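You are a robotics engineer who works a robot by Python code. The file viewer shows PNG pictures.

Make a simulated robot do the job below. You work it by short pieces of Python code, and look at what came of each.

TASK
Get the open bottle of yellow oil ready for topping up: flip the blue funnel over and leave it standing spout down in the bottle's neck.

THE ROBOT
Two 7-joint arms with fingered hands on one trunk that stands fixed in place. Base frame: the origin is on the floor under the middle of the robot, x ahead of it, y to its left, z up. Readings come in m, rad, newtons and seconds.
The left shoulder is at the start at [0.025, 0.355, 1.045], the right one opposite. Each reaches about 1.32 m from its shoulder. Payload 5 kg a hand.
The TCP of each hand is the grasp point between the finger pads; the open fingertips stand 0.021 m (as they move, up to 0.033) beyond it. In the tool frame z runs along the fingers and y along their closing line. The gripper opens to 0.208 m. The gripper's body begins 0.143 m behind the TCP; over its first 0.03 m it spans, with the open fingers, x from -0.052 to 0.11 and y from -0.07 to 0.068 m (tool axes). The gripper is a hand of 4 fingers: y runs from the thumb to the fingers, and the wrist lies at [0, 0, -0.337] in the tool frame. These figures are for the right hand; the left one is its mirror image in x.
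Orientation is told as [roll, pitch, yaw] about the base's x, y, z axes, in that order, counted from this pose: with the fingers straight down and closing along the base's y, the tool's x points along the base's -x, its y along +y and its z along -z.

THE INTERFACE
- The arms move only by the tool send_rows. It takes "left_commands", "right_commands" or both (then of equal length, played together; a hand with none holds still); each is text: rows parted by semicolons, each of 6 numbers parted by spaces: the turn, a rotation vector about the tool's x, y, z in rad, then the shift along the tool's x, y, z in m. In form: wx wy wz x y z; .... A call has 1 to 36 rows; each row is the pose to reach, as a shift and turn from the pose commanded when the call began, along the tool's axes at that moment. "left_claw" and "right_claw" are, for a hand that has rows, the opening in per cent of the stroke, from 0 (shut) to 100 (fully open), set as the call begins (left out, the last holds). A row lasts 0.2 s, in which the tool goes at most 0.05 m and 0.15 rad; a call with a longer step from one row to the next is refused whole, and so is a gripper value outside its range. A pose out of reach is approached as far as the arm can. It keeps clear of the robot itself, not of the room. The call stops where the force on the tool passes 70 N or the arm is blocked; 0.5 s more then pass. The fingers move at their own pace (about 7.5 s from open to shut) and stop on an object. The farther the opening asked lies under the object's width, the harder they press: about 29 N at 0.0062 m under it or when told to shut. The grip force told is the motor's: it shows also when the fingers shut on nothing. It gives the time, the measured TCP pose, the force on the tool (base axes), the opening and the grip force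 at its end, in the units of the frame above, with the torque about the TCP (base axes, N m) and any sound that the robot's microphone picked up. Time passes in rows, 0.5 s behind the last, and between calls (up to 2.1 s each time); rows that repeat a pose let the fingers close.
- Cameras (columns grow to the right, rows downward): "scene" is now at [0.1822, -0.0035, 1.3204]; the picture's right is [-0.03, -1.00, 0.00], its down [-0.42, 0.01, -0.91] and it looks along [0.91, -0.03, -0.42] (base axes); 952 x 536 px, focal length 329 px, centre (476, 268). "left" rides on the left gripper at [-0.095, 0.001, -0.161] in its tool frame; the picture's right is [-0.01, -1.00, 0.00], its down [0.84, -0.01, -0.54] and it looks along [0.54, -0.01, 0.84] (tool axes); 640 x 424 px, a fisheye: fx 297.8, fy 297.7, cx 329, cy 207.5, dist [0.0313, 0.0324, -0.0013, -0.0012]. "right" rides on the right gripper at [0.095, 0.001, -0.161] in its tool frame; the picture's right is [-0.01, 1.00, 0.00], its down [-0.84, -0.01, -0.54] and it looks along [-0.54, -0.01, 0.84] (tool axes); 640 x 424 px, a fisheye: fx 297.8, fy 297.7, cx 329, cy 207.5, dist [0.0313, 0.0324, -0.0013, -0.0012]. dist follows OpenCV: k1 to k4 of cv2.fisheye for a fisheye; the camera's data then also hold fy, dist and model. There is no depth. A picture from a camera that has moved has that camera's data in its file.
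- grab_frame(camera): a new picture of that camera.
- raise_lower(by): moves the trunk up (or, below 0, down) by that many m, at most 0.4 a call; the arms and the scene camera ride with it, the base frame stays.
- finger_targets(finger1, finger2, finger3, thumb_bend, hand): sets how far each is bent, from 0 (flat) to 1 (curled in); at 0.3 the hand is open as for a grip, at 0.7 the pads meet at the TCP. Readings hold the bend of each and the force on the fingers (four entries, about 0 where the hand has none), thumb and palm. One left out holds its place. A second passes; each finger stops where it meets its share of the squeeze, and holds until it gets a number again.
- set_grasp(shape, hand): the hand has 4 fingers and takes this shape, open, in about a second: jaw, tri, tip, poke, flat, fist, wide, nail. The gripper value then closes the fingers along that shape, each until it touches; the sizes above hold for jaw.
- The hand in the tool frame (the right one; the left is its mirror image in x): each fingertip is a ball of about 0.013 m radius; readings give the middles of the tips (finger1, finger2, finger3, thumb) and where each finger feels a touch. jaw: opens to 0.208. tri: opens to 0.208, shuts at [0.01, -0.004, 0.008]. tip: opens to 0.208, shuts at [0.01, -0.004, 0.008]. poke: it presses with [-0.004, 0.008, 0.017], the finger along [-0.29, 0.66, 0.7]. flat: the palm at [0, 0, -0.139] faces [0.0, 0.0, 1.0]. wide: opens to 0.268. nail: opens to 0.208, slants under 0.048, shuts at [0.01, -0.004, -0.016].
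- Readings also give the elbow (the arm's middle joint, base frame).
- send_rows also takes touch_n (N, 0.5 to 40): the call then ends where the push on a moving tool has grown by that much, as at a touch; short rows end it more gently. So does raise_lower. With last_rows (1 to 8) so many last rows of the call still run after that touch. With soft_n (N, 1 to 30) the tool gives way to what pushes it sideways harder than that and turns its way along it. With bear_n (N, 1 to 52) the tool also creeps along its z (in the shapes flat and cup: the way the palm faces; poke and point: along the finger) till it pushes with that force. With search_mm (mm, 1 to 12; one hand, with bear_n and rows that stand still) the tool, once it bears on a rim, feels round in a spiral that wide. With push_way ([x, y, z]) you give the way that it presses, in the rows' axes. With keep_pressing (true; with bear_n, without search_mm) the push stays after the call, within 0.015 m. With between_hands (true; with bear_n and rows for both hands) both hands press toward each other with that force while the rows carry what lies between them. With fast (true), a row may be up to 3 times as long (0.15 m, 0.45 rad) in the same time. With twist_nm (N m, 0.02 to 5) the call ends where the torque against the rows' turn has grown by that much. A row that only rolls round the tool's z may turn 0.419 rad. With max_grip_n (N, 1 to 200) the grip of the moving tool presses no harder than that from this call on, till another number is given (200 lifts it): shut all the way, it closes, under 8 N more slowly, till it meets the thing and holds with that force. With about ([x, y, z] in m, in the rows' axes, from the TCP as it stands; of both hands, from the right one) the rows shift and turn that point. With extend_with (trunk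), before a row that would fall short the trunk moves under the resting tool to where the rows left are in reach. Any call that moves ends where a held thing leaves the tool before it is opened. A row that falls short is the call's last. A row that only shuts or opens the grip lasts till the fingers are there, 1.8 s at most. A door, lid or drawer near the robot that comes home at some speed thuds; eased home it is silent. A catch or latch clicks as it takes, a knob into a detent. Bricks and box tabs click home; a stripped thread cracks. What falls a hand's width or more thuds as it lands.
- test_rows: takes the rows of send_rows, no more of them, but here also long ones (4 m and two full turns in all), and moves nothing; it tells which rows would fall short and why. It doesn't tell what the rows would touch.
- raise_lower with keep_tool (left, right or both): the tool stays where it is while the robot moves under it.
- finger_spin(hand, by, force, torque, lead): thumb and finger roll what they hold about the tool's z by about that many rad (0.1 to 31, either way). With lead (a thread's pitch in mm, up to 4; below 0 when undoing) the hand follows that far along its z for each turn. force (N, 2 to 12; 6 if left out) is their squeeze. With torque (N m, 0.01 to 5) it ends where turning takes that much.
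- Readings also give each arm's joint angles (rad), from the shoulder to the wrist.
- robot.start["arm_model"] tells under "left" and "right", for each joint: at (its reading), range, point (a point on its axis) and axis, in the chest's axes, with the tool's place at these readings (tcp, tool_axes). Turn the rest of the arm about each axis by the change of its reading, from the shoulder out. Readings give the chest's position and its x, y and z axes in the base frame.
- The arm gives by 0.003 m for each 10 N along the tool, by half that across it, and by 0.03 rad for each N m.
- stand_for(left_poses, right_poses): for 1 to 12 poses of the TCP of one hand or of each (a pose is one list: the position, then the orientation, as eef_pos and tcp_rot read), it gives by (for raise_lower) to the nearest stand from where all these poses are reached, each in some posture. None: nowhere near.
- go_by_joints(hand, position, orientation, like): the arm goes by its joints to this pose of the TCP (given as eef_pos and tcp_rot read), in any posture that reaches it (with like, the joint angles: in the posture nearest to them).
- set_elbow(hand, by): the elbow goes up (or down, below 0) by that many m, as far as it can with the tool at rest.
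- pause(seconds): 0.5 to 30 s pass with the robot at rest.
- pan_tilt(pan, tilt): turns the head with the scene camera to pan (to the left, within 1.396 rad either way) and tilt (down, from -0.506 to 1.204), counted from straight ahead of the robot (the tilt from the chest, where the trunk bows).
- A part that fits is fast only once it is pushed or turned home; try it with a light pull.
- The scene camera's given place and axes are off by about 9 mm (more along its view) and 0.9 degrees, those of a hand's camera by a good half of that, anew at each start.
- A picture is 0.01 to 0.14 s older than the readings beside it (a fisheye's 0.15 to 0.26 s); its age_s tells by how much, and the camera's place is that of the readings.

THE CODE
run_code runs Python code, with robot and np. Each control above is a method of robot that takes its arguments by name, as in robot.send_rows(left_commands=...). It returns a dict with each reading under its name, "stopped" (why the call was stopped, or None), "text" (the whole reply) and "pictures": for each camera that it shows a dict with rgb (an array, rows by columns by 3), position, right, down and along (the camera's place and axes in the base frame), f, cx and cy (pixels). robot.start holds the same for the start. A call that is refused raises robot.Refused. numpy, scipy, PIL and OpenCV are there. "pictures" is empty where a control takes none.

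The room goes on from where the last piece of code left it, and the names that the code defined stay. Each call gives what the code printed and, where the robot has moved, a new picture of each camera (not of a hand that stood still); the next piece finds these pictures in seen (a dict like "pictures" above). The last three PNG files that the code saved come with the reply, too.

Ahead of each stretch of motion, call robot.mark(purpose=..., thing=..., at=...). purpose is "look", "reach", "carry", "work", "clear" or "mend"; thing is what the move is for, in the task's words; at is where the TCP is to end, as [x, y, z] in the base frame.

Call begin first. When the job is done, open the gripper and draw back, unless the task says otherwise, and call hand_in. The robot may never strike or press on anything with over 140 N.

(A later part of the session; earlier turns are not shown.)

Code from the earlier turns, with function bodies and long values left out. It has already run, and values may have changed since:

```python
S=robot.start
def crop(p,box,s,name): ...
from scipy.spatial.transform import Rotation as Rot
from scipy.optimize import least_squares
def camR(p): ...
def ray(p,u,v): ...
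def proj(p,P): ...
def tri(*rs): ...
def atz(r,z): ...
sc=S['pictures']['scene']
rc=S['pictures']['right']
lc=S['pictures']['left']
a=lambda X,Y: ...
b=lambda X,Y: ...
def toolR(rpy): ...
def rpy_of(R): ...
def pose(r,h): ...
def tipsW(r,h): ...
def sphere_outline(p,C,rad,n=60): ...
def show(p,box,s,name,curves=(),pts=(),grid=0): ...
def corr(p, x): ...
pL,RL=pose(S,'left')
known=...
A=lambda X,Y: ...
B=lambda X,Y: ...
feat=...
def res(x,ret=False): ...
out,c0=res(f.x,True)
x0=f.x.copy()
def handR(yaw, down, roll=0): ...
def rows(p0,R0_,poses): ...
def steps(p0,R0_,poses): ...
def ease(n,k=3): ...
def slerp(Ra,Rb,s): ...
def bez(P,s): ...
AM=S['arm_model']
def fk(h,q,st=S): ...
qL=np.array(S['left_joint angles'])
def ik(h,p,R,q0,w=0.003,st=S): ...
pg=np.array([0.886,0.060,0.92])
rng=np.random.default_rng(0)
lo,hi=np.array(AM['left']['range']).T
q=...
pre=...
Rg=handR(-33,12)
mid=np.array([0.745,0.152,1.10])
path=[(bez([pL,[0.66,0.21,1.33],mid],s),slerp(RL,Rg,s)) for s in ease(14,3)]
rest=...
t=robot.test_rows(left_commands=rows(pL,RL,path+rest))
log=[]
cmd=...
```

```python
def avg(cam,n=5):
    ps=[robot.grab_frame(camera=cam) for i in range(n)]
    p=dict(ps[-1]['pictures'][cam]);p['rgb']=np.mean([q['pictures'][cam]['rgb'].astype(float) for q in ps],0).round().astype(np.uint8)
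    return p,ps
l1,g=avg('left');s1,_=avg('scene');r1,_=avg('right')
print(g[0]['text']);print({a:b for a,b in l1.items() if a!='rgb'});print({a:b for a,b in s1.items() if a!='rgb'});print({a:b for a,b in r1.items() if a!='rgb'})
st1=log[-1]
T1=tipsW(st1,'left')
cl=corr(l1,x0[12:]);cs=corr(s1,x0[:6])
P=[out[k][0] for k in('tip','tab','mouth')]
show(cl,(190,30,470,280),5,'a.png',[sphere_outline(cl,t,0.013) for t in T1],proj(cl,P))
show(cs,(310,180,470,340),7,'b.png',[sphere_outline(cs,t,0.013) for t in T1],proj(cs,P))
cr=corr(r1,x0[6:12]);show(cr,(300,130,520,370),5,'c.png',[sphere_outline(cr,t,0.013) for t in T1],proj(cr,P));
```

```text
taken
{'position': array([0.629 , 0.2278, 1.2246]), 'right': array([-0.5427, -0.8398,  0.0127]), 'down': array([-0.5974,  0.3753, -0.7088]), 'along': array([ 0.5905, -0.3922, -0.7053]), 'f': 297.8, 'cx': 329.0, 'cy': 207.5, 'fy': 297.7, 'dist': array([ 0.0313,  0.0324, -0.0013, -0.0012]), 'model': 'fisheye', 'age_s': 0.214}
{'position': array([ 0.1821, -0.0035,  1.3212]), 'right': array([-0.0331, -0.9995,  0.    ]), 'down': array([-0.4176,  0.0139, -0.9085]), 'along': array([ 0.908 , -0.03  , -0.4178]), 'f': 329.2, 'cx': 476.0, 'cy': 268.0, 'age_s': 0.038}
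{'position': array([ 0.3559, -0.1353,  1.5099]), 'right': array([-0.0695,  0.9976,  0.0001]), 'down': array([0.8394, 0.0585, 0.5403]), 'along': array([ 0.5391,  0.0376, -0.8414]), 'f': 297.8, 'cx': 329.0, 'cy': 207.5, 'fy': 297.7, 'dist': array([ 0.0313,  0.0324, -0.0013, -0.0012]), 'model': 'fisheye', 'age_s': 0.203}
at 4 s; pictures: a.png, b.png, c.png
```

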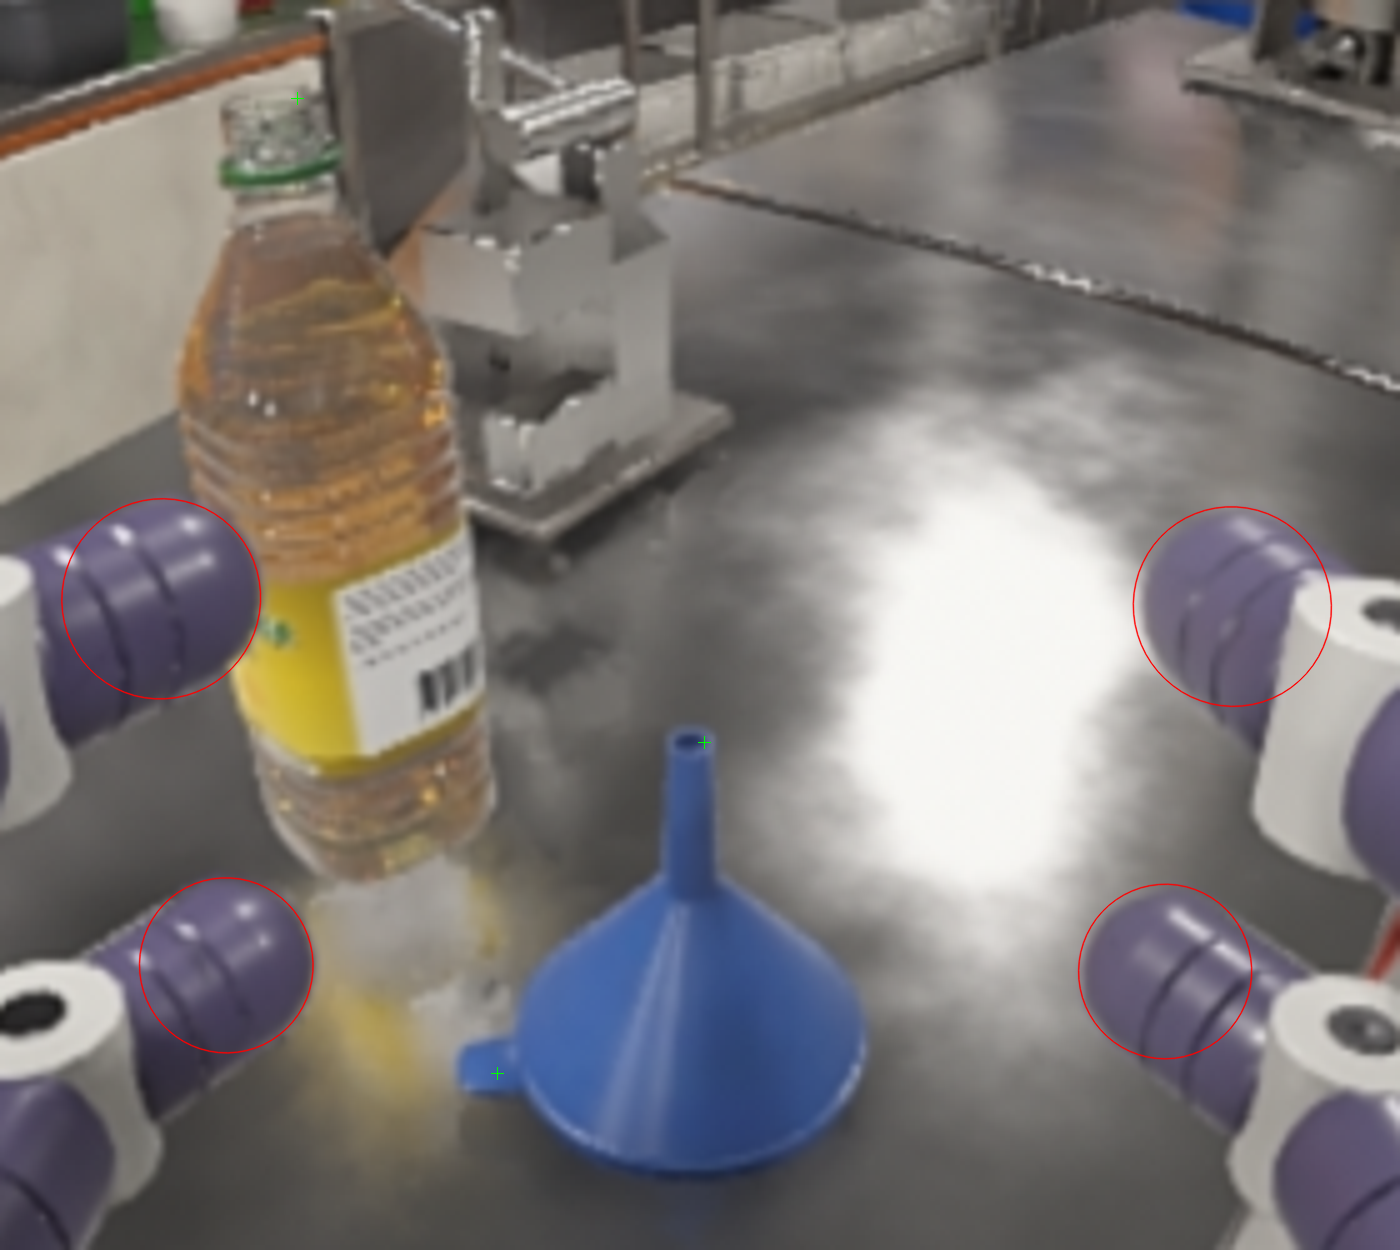

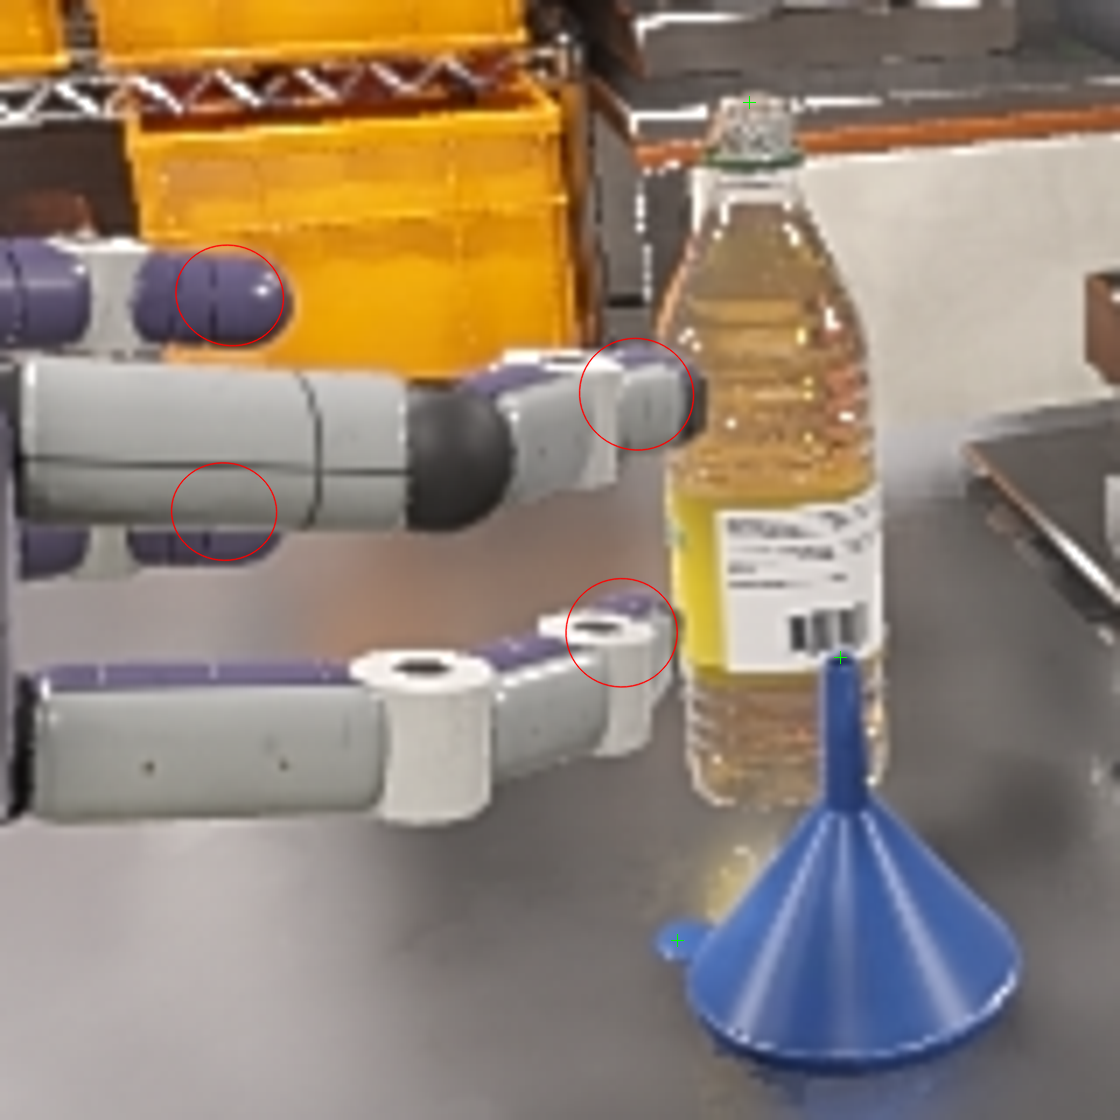

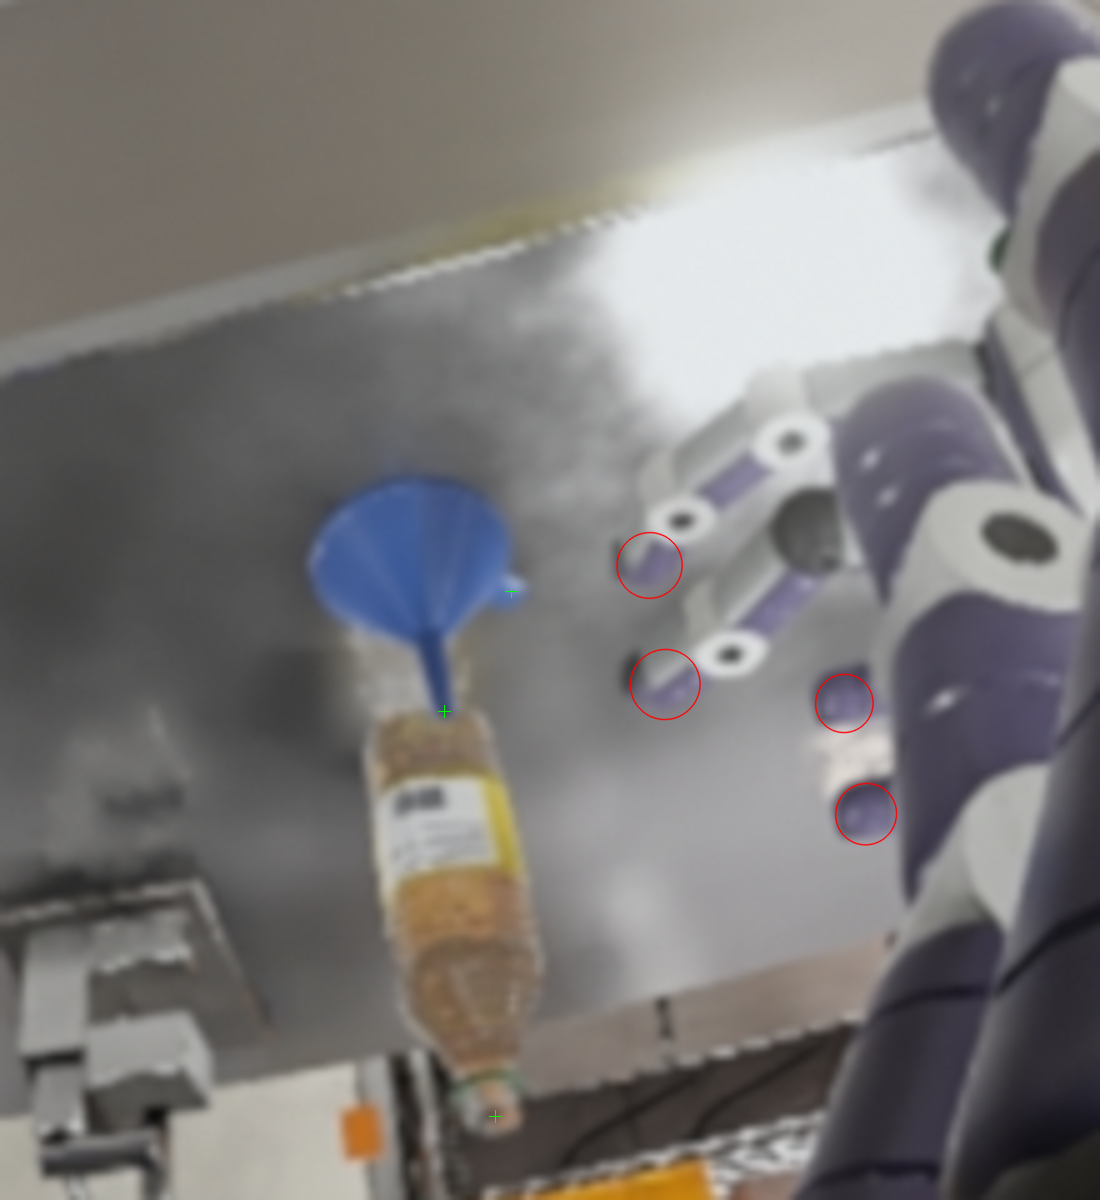

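```python
views={'s':(sc,0),'r':(rc,1),'l':(lc,2),'l1':(l1,2)}
L1=lambda X,Y:(190+X/5,30+Y/5);S1=lambda X,Y:(310+X/7,180+Y/7);R1=lambda X,Y:(300+X/5,130+Y/5)
known+= [('l1',T1,np.array([L1(165,599),L1(228,964),L1(1166,974),L1(1235,606)]),1.2),
 ('s',T1[:2],np.array([S1(241,299),S1(232,517)]),0.7),('r',T1[:2],np.array([R1(864,812),R1(843,700)]),0.7)]
feat['tip']['l1']=L1(690,742);feat['tab']['l1']=L1(486,1066);feat['mouth']['l1']=L1(272,100)
feat['ring']={'s':S1(754,156),'r':R1(488,1087),'l1':L1(281,163)}
feat['c2']={'s':(547,227),'l1':L1(660,180)}
feat['pb1']={'s':(470.5,265.8),'l1':L1(545,527),'r':R1(197,885)}
def resB(x,ret=False):
    c={k:corr(p,x[6*i:6*i+6]) for k,(p,i) in views.items()}
    r=[x[:6]/[.007,.007,.015,.012,.012,.012],x[6:12]/[.004,.004,.008,.007,.007,.007],x[12:18]/[.004,.004,.008,.007,.007,.007]]
    for k,P,uv,s in known: r.append(((proj(c[k],P)-uv)/s).ravel())
    out={}
    for j,(n,o) in enumerate(feat.items()):
        P=x[18+3*j:21+3*j];e={k:np.round(proj(c[k],P)[0]-uv,2) for k,uv in o.items()};out[n]=(P,e)
        for k,uv in o.items(): r.append((proj(c[k],P)[0]-uv)/0.7)
        if n[:2]=='dr': r.append([P[2]/0.02])
    r.append([(out['corner'][0][2]-out['tab'][0][2])/0.005,(out['cap'][0][2]-0.013-out['tab'][0][2])/0.005])
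    if ret: return out,c
    return np.concatenate(r)
def BA():
    global x0,out,C
    c={k:corr(p,x0[6*i:6*i+6]) for k,(p,i) in views.items()}
    xi=np.r_[x0[:18],np.concatenate([tri(*[ray(c[k],*uv) for k,uv in o.items()])[0] for o in feat.values()])]
    f=least_squares(resB,xi,x_scale=0.01,loss='soft_l1',max_nfev=40);x0=f.x[:18].copy();print(x0.reshape(3,6),f.cost)
    out,C=resB(f.x,True)
    for k,v in out.items():print(k,v[0],{a:b.tolist() for a,b in v[1].items()})
BA()
def circ(c,r,ax=(0,0,1),n=50):
    ax=np.array(ax,float);e1=np.cross(ax,[0.31,0.9,0.1]);e1/=np.linalg.norm(e1);e2=np.cross(ax,e1);t=np.linspace(0,2*np.pi,n)
    return np.array(c)+r*(np.outer(np.cos(t),e1)+np.outer(np.sin(t),e2))
tip=out['tip'][0];zt=out['tab'][0][2]
cs_=[circ(tip,0.0052),circ(tip-[0,0,0.05],0.007),circ([tip[0],tip[1],zt],0.056),circ(out['mouth'][0],0.014),circ(out['ring'][0],0.017)]
show(C['l1'],(200,30,400,280),5,'a.png',[proj(C['l1'],c) for c in cs_]);show(C['s'],(380,180,480,340),7,'b.png',[proj(C['s'],c) for c in cs_]);
```

```text
[[ 0.0089  0.0019  0.0252 -0.006   0.0104 -0.0119]
 [ 0.0021 -0.0009  0.0048 -0.0057  0.0034 -0.0043]
 [ 0.0007  0.0008 -0.0058  0.0004 -0.0106 -0.003 ]] 11.249243807184461
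tip [0.8892 0.0619 0.9727] {'s': [0.15, 0.42], 'r': [0.35, -0.07], 'l1': [-0.02, -0.27]}
tab [0.909  0.1264 0.8519] {'s': [0.71, -0.14], 'r': [0.39, 0.37], 'l1': [-0.02, 0.33]}
mouth [1.0485 0.1028 1.1194] {'s': [-0.1, 0.59], 'r': [0.13, 0.44], 'l1': [0.11, -0.08]}
cap [0.6572 0.3688 0.8667] {'s': [-0.36, 0.18], 'l': [0.56, -0.45]}
corner [0.5266 0.4746 0.8507] {'s': [0.25, -0.06], 'l': [-0.58, 0.65]}
dr1 [ 0.4116 -1.3013  0.0132] {'l': [0.03, -0.62], 'r': [-0.13, -0.42]}
dr2 [ 0.367  -1.182  -0.0036] {'l': [-0.27, 0.32], 'r': [-0.09, 0.34]}
ring [1.0496 0.1023 1.0996] {'s': [0.07, 0.2], 'r': [0.24, 0.41], 'l1': [0.1, 0.06]}
c2 [ 1.6932 -0.4147  0.8265] {'s': [-0.0, 0.0], 'l1': [-0.0, -0.0]}
pb1 [ 1.1746 -0.0373  0.8633] {'s': [-0.34, -0.31], 'l1': [-0.06, -0.0], 'r': [-0.46, -0.4]}
at 4 s; pictures: a.png, b.png
```

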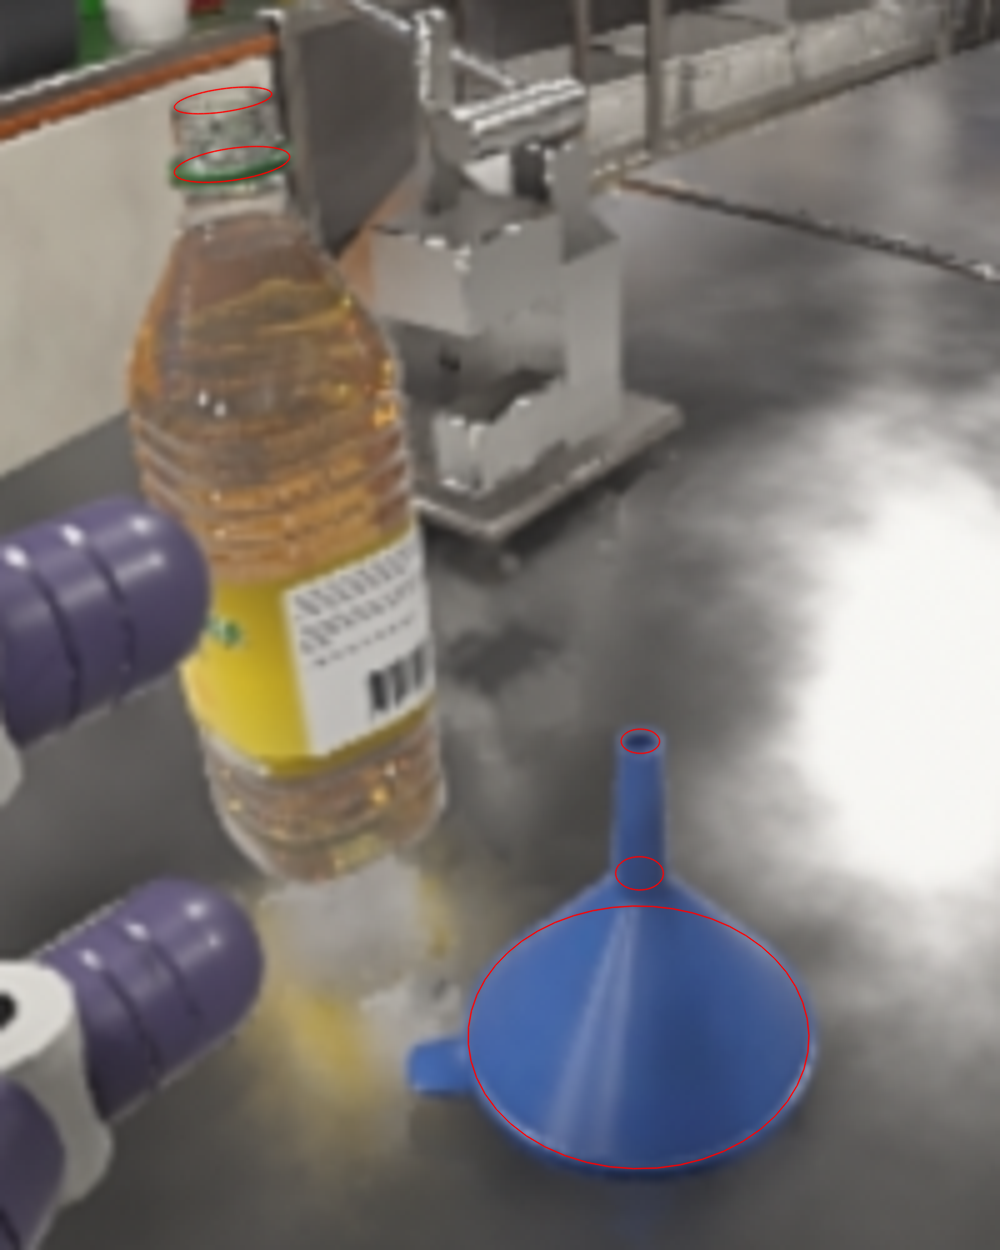

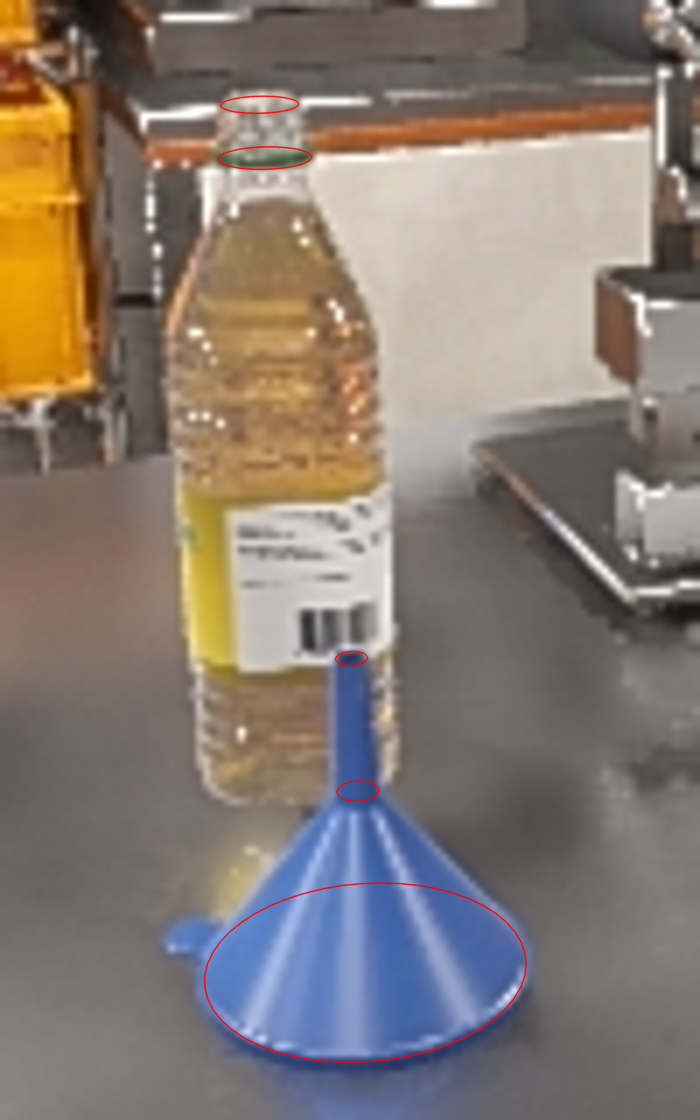

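```python
def brief(r,h='left'):
    print('stopped',r['stopped'],'clock',r['clock'])
    for k,v in r.items():
        if k.startswith(h) or 'sound' in k or 'heard' in k: print(k,v)
    for k in r:
        if k not in S and not k.startswith(h): print('extra',k,r[k])
Rg=handR(-33,4);pin=np.array([0.029,0,0.008])
G=np.array([tip[0],tip[1],0.930]);pg=G-Rg@pin
pre=pg-0.035*Rg[:,2]
path=[(bez([cmd[0],pre-0.07*Rg[:,2]+[0,0,0.025],pre],s),slerp(cmd[1],Rg,s)) for s in ease(8,3)]
print(pg,steps(*cmd,path))
rest=[(pg,Rg),(pg+[0,0,0.1],Rg)]+[(np.array([0.88,0.06,1.05+0.04*i]),handR(-33-2*i,4-2*i,-45*i)) for i in range(1,5)]+[(np.array([1.04,0.10,1.16]),handR(-41,-4,180)),(np.array([1.04,0.10,1.10]),handR(-41,-4,180))]
t=robot.test_rows(left_commands=rows(*cmd,path+rest));print(t['text'])
if 'every row is in reach' in t['text']:
    robot.mark(purpose='reach',thing='blue funnel',at=pg.tolist())
    r=robot.send_rows(left_commands=rows(*cmd,path));brief(r);log.append(r);cmd=path[-1]
```

```text
[0.8842 0.0652 0.9595] (np.float64(0.03604775666775766), 0.02327105669325775)
every row is in reach
left fingertips at the last pose, as now bent (base frame): [[1.001, 0.04, 1.07], [0.998, 0.043, 1.128], [1.09, 0.147, 1.128], [1.093, 0.144, 1.07]]
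stopped stopped in row 8 (left hand): the arm was blocked (forearm on something outside); the commanded pose is now the measured one clock 7.3
left_eef_pos [0.8503, 0.0862, 0.9679]
left_tcp_rot [0.102, -1.485, -0.689]
left_wrist_force [0.6, -0.4, 0.5]
left_ft_torque [-0.01, 0.01, -0.01]
left_width 0.1142
left_grasp_force 0.3
left_shape tip
left_bend [0.48, 0.48, 0.48, 0.48]
left_finger forces [0.0, 0.0, 0.0, 0.0, 0.1, 0.1]
left_fingertips [[-0.0288, 0.0701, 0.0078], [0.0289, 0.07, 0.0081], [0.0295, -0.0702, 0.0089], [-0.0285, -0.0695, 0.0092]]
left_joint angles [0.949, 0.698, -0.906, 2.096, -2.833, 0.749, -0.747]
left_elbow [0.3688, 0.6592, 0.8222]
left joints allow a turn about the tool's z of [2.269, -3.142]
extra the left forearm leant on something, up to 24 N 
extra stops so far 1
extra stopped in row 8 (left hand) the arm was blocked (forearm on something outside); the commanded pose is now the measured one
at 7 s; pictures: scene, left
```

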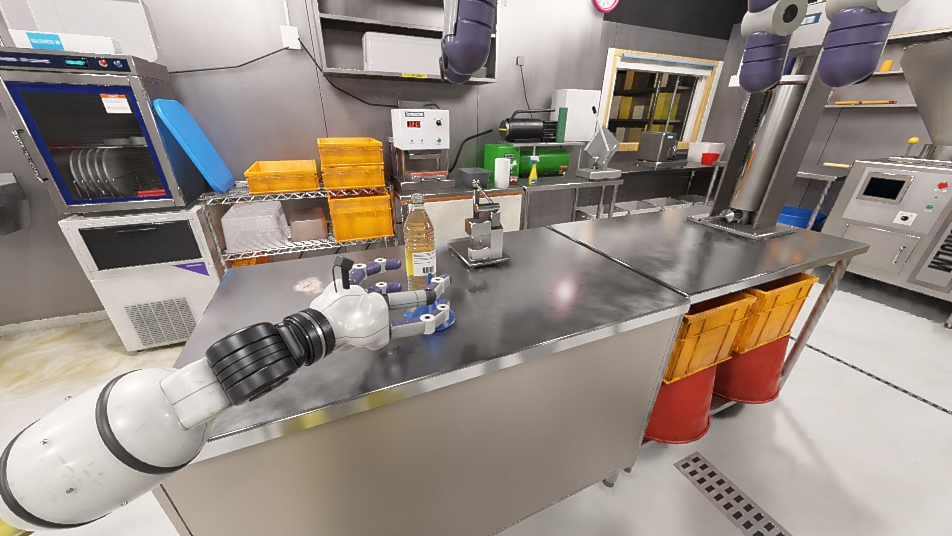

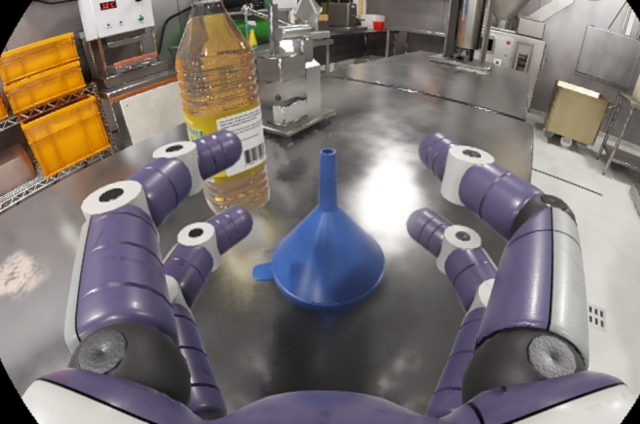

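```python
print(r['text'])
st2=r;cmd=pose(r,'left');q2=np.array(r['left_joint angles'])
print(fk('left',q2,r))
def ikE(p,R,ez,q0,st):
    def rr(q):
        a,b,pts=fk('left',q,st);return np.r_[a-p,0.3*Rot.from_matrix(b@R.T).as_rotvec(),0.3*(pts[3][2]-ez)]
    f=least_squares(rr,q0);return f.x,np.linalg.norm(f.fun)
for yaw,dn in [(-33,4),(-33,12),(-33,18),(-38,10),(-42,8)]:
    R_=handR(yaw,dn);q=q2
    for ez in (0.82,0.9,1.0,1.1,1.2,1.3):
        q,e=ikE(G-R_@pin,R_,ez,q,r);print(yaw,dn,ez,np.round(q,2),round(e,4))
```

```text
clock: 7.3
left_eef_pos: [0.8503, 0.0862, 0.9679]
left_tcp_rot: [0.102, -1.485, -0.689]
left_wrist_force: [0.6, -0.4, 0.5]
left_ft_torque: [-0.01, 0.01, -0.01]
left_width: 0.1142
left_grasp_force: 0.3
left_shape: tip
left_bend: [0.48, 0.48, 0.48, 0.48]
left_finger forces: [0.0, 0.0, 0.0, 0.0, 0.1, 0.1]
left_fingertips: [[-0.0288, 0.0701, 0.0078], [0.0289, 0.07, 0.0081], [0.0295, -0.0702, 0.0089], [-0.0285, -0.0695, 0.0092]]
left_joint angles: [0.949, 0.698, -0.906, 2.096, -2.833, 0.749, -0.747]
left_elbow: [0.3688, 0.6592, 0.8222]
right_eef_pos: [0.4484, -0.1302, 1.3495]
right_tcp_rot: [0.001, -0.002, 0.084]
right_wrist_force: [0.5, 0.7, 0.1]
right_ft_torque: [0.05, -0.02, -0.02]
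right_width: 0.208
right_grasp_force: 0.0
right_shape: jaw
right_bend: [0.3, 0.3, 0.3, 0.3]
right_finger forces: [0.1, 0.0, 0.1, 0.0, 0.1, 0.0]
right_fingertips: [[0.0284, 0.1159, 0.0089], [-0.0284, 0.1155, 0.0091], [-0.0284, -0.1155, 0.0096], [0.0286, -0.1171, 0.0083]]
right_joint angles: [2.611, 0.377, -1.625, 1.389, -0.637, 2.007, 2.695]
right_elbow: [0.2821, -0.5076, 1.4617]
left joints allow a turn about the tool's z of: [2.269, -3.142]
the left forearm leant on something, up to 24 N
trunk travel left (down, up): [-0.424, 0.197]
chest position: [0.0046, -0.0009, 1.0479]
chest axes: [[0.9998, -0.0001, -0.018], [0.0001, 1.0, 0.0004], [0.018, -0.0004, 0.9998]]
head pan, tilt: [-0.033, 0.431]
stops so far: 1
stopped in row 8 (left hand): the arm was blocked (forearm on something outside); the commanded pose is now the measured one
(array([0.8507, 0.0861, 0.9688]), array([[-0.0652,  0.5538,  0.8301],
       [ 0.0528,  0.8326, -0.5513],
       [-0.9964,  0.0078, -0.0835]]), array([[0.0246, 0.2677, 1.0476],
       [0.0246, 0.3544, 1.0477],
       [0.1186, 0.4527, 0.9778],
       [0.3666, 0.6596, 0.8218],
       [0.4552, 0.5419, 0.8704],
       [0.5709, 0.272 , 0.997 ],
       [0.6165, 0.2416, 0.9923]]))
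-33 4 0.82 [ 0.98  0.64 -0.95  2.01 -2.89  0.71 -0.71] 0.0
-33 4 0.9 [ 1.18  0.73 -1.21  2.01 -3.01  0.68 -0.41] 0.0
-33 4 1.0 [ 1.47  0.77 -1.56  2.01 -3.17  0.66 -0.04] 0.0
-33 4 1.1 [ 1.75  0.73 -1.9   2.01 -3.33  0.69  0.31] 0.0
-33 4 1.2 [ 2.    0.63 -2.22  2.01 -3.46  0.75  0.67] 0.0
-33 4 1.3 [ 2.22  0.43 -2.53  2.01 -3.56  0.85  1.04] 0.0
-33 12 0.82 [ 0.99  0.58 -0.86  1.99 -2.66  0.89 -0.92] 0.0
-33 12 0.9 [ 1.19  0.68 -1.11  1.99 -2.71  0.8  -0.67] 0.0
-33 12 1.0 [ 1.46  0.75 -1.45  1.99 -2.8   0.71 -0.36] 0.0
-33 12 1.1 [ 1.74  0.74 -1.79  1.99 -2.94  0.65 -0.02] 0.0
-33 12 1.2 [ 2.    0.65 -2.12  1.99 -3.12  0.63  0.37] 0.0
-33 12 1.3 [ 2.23  0.49 -2.43  1.99 -3.33  0.65  0.82] 0.0
-33 18 0.82 [ 1.01  0.52 -0.79  1.96 -2.55  1.03 -1.03] 0.0
-33 18 0.9 [ 1.19  0.64 -1.04  1.96 -2.54  0.92 -0.82] 0.0
-33 18 1.0 [ 1.45  0.72 -1.37  1.96 -2.57  0.79 -0.56] 0.0
-33 18 1.1 [ 1.73  0.72 -1.71  1.96 -2.66  0.67 -0.27] 0.0
-33 18 1.2 [ 2.    0.66 -2.04  1.96 -2.81  0.58  0.09] 0.0
-33 18 1.3 [ 2.23  0.52 -2.36  1.96 -3.07  0.53  0.58] 0.0
-38 10 0.82 [ 0.98  0.62 -0.85  1.96 -2.55  0.75 -1.02] 0.0
-38 10 0.9 [ 1.17  0.72 -1.11  1.96 -2.64  0.65 -0.75] 0.0
-38 10 1.0 [ 1.46  0.78 -1.47  1.96 -2.81  0.55 -0.38] 0.0
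-38 10 1.1 [ 1.75  0.77 -1.83  1.96 -3.05  0.51  0.05] 0.0
-38 10 1.2 [ 2.01  0.67 -2.17  1.96 -3.33  0.52  0.54] 0.0
-38 10 1.3 [ 2.23  0.5  -2.48  1.96 -3.59  0.61  1.03] 0.0
-42 8 0.82 [ 0.96  0.64 -0.84  1.93 -2.44  0.64 -1.13] 0.0
-42 8 0.9 [ 1.17  0.75 -1.12  1.93 -2.57  0.52 -0.83] 0.0
-42 8 1.0 [ 1.45  0.81 -1.49  1.93 -2.83  0.42 -0.38] 0.0
-42 8 1.1 [ 1.75  0.78 -1.86  1.93 -3.22  0.39  0.19] 0.0
-42 8 1.2 [ 2.02  0.68 -2.21  1.93 -3.59  0.46  0.76] 0.0
-42 8 1.3 [ 2.24  0.5  -2.54  1.93 -3.82  0.61  1.22] 0.0
at 7 s; pictures: none, as the robot has not moved
```

```python
l2,g=avg('left',3);s2,_=avg('scene',3)
T2=tipsW(st2,'left');cl=corr(l2,x0[12:])
cs_=[circ(tip,0.0058),circ(tip-[0,0,0.054],0.0078),circ([tip[0],tip[1],zt],0.057)]
show(cl,(190,110,470,320),5,'a.png',[sphere_outline(cl,t,0.013) for t in T2]+[proj(cl,c) for c in cs_])
Rg=handR(-36,15);pg=G-Rg@pin;pre=pg-0.03*Rg[:,2]
qm,e=ikE(pre,Rg,1.0,q2,st2);print(pre,qm,e)
for s in np.linspace(0,1,9):
    a_,b_,pts=fk('left',q2+(qm-q2)*s,st2);print(round(s,2),a_+b_@pin,pts[3],pts[5])
```

```text
[0.8656 0.0791 0.9678] [ 1.4446  0.8003 -1.3798  2.0237 -2.6053  0.6931 -0.5459] 1.388479811528428e-09
0.0 [0.8555 0.0832 0.9392] [0.3666 0.6596 0.8218] [0.5709 0.272  0.997 ]
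0.12 [0.8541 0.073  0.9405] [0.3764 0.6638 0.8436] [0.5745 0.267  1.0048]
0.25 [0.8534 0.0657 0.9409] [0.3847 0.6681 0.8658] [0.5781 0.2634 1.0123]
0.38 [0.8534 0.0611 0.9406] [0.3914 0.6724 0.8881] [0.5819 0.2611 1.0196]
0.5 [0.8542 0.0594 0.94  ] [0.3967 0.6767 0.9107] [0.5857 0.2602 1.0267]
0.62 [0.8559 0.0604 0.9392] [0.4004 0.6811 0.9332] [0.5897 0.2607 1.0337]
0.75 [0.8584 0.064  0.9384] [0.4027 0.6856 0.9557] [0.5937 0.2626 1.0408]
0.88 [0.8618 0.0703 0.9379] [0.4035 0.6901 0.978 ] [0.5979 0.2659 1.0479]
1.0 [0.8658 0.079  0.9378] [0.4029 0.6947 1.    ] [0.6022 0.2705 1.0552]
at 7 s; pictures: a.png
```

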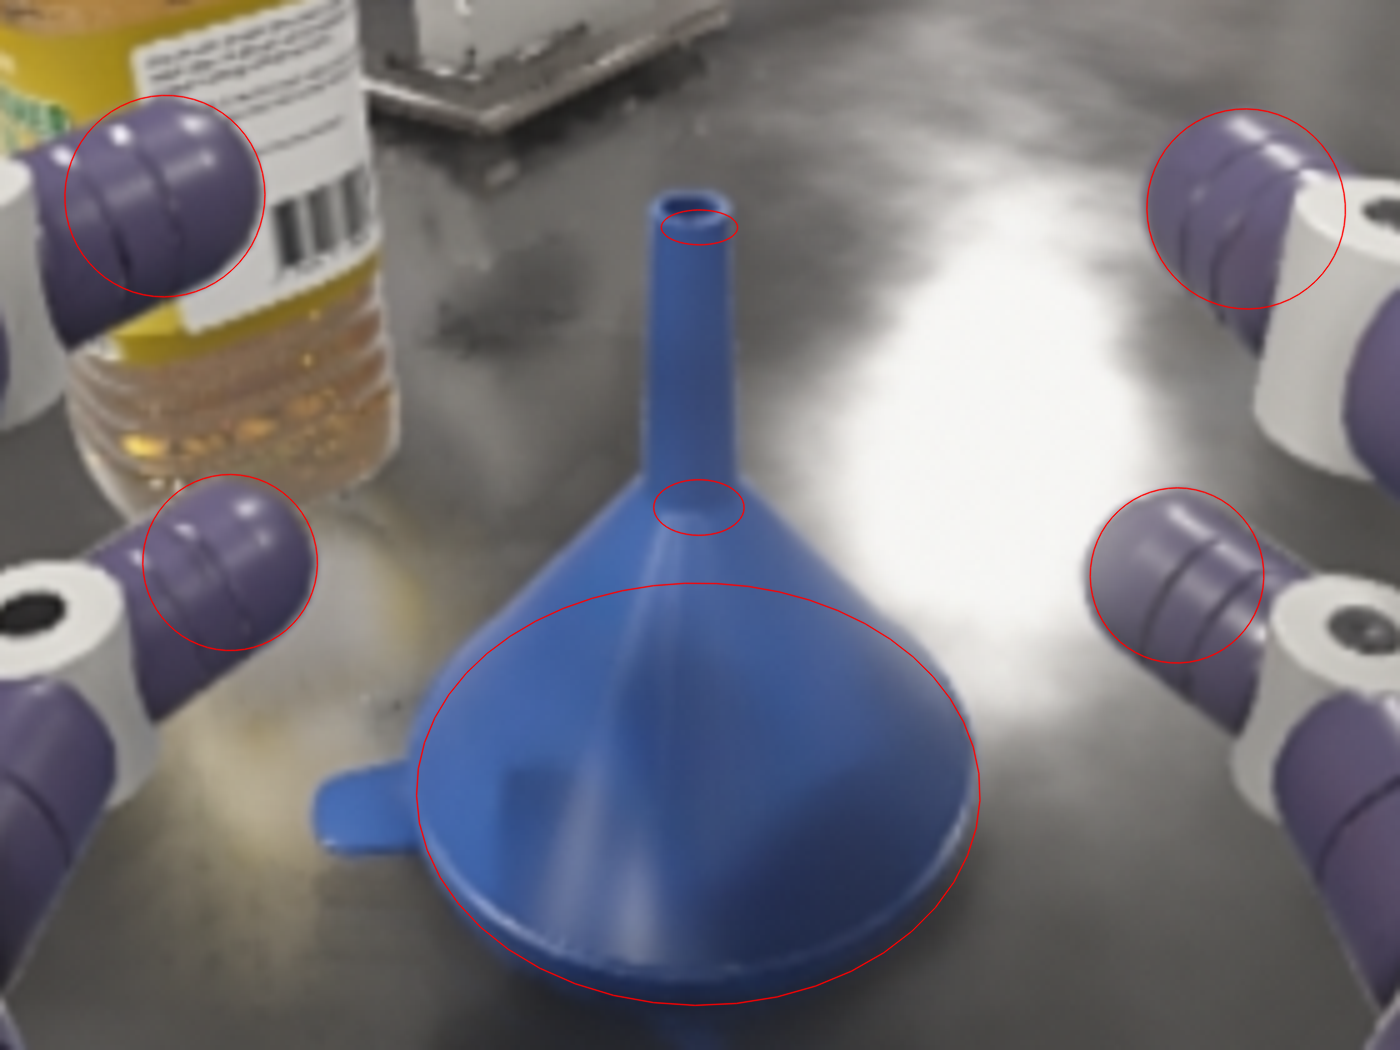

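```python
print(rpy_of(Rg))
robot.mark(purpose='mend',thing='blue funnel',at=pre.tolist())
r=robot.go_by_joints(hand='left',position=pre.tolist(),orientation=rpy_of(Rg).tolist(),like=qm.tolist());brief(r);log.append(r)
cmd=(pre,Rg)
```

```text
[ 0.     -1.309  -0.6283]
stopped None clock 9.9
left_eef_pos [0.8659, 0.079, 0.9667]
left_tcp_rot [0.009, -1.309, -0.639]
left_wrist_force [-0.3, -0.4, 0.0]
left_ft_torque [0.02, 0.03, -0.02]
left_width 0.1142
left_grasp_force 0.0
left_shape tip
left_bend [0.48, 0.48, 0.48, 0.48]
left_finger forces [0.0, 0.0, 0.0, 0.0, 0.1, 0.0]
left_fingertips [[-0.0288, 0.0701, 0.0078], [0.0289, 0.07, 0.0081], [0.0295, -0.0702, 0.0089], [-0.0285, -0.0695, 0.0092]]
left_joint angles [1.403, 0.792, -1.325, 2.021, -2.581, 0.709, -0.6]
left_elbow [0.4025, 0.692, 0.9821]
extra the left forearm leant on something, up to 13 N 
extra stops so far 1
at 10 s; pictures: scene, left
```

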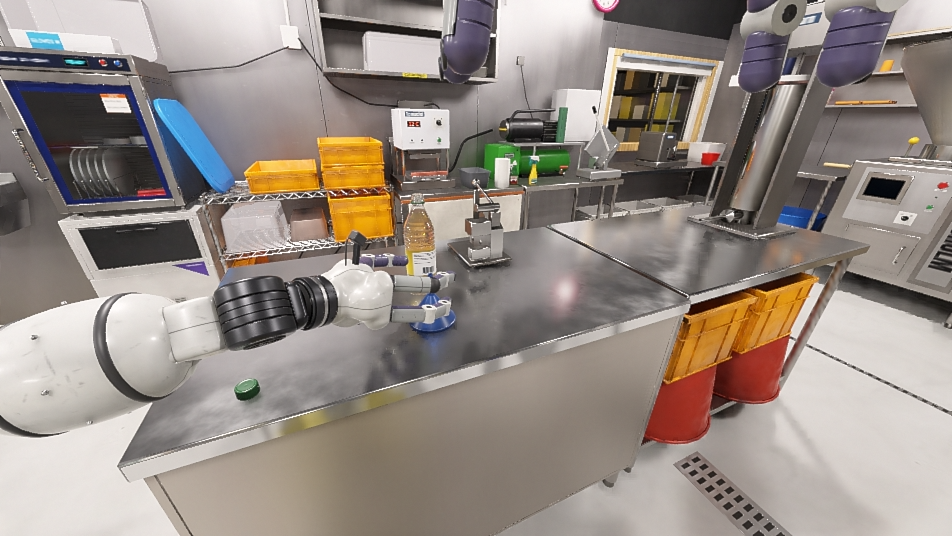

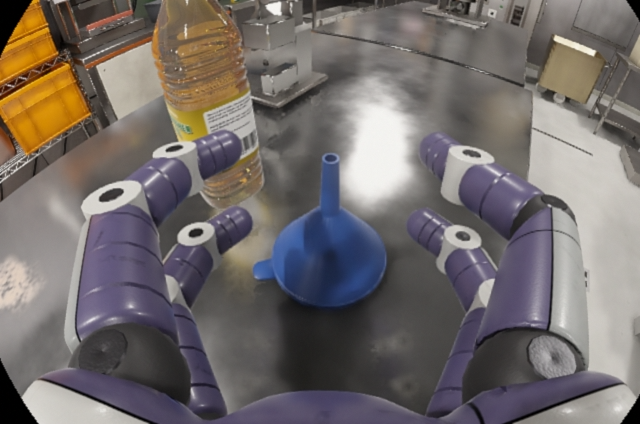

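```python
st3=r;l3,g=avg('left',4);s3,_=avg('scene',3);r3,_=avg('right',4)
T3=tipsW(st3,'left');cl=corr(l3,x0[12:])
show(cl,(190,110,470,320),5,'a.png',[sphere_outline(cl,t,0.013) for t in T3]+[proj(cl,c) for c in cs_])
cs=corr(s3,x0[:6]);show(cs,(370,230,480,340),9,'b.png',[sphere_outline(cs,t,0.013) for t in T3]+[proj(cs,c) for c in cs_])
cr=corr(r3,x0[6:12]);show(cr,(330,200,460,330),8,'c.png',[sphere_outline(cr,t,0.013) for t in T3]+[proj(cr,c) for c in cs_]);
print(s3['position'],r3['position'])
```

```text
[ 0.1822 -0.0034  1.3209] [ 0.3561 -0.1351  1.5094]
at 10 s; pictures: a.png, b.png, c.png
```

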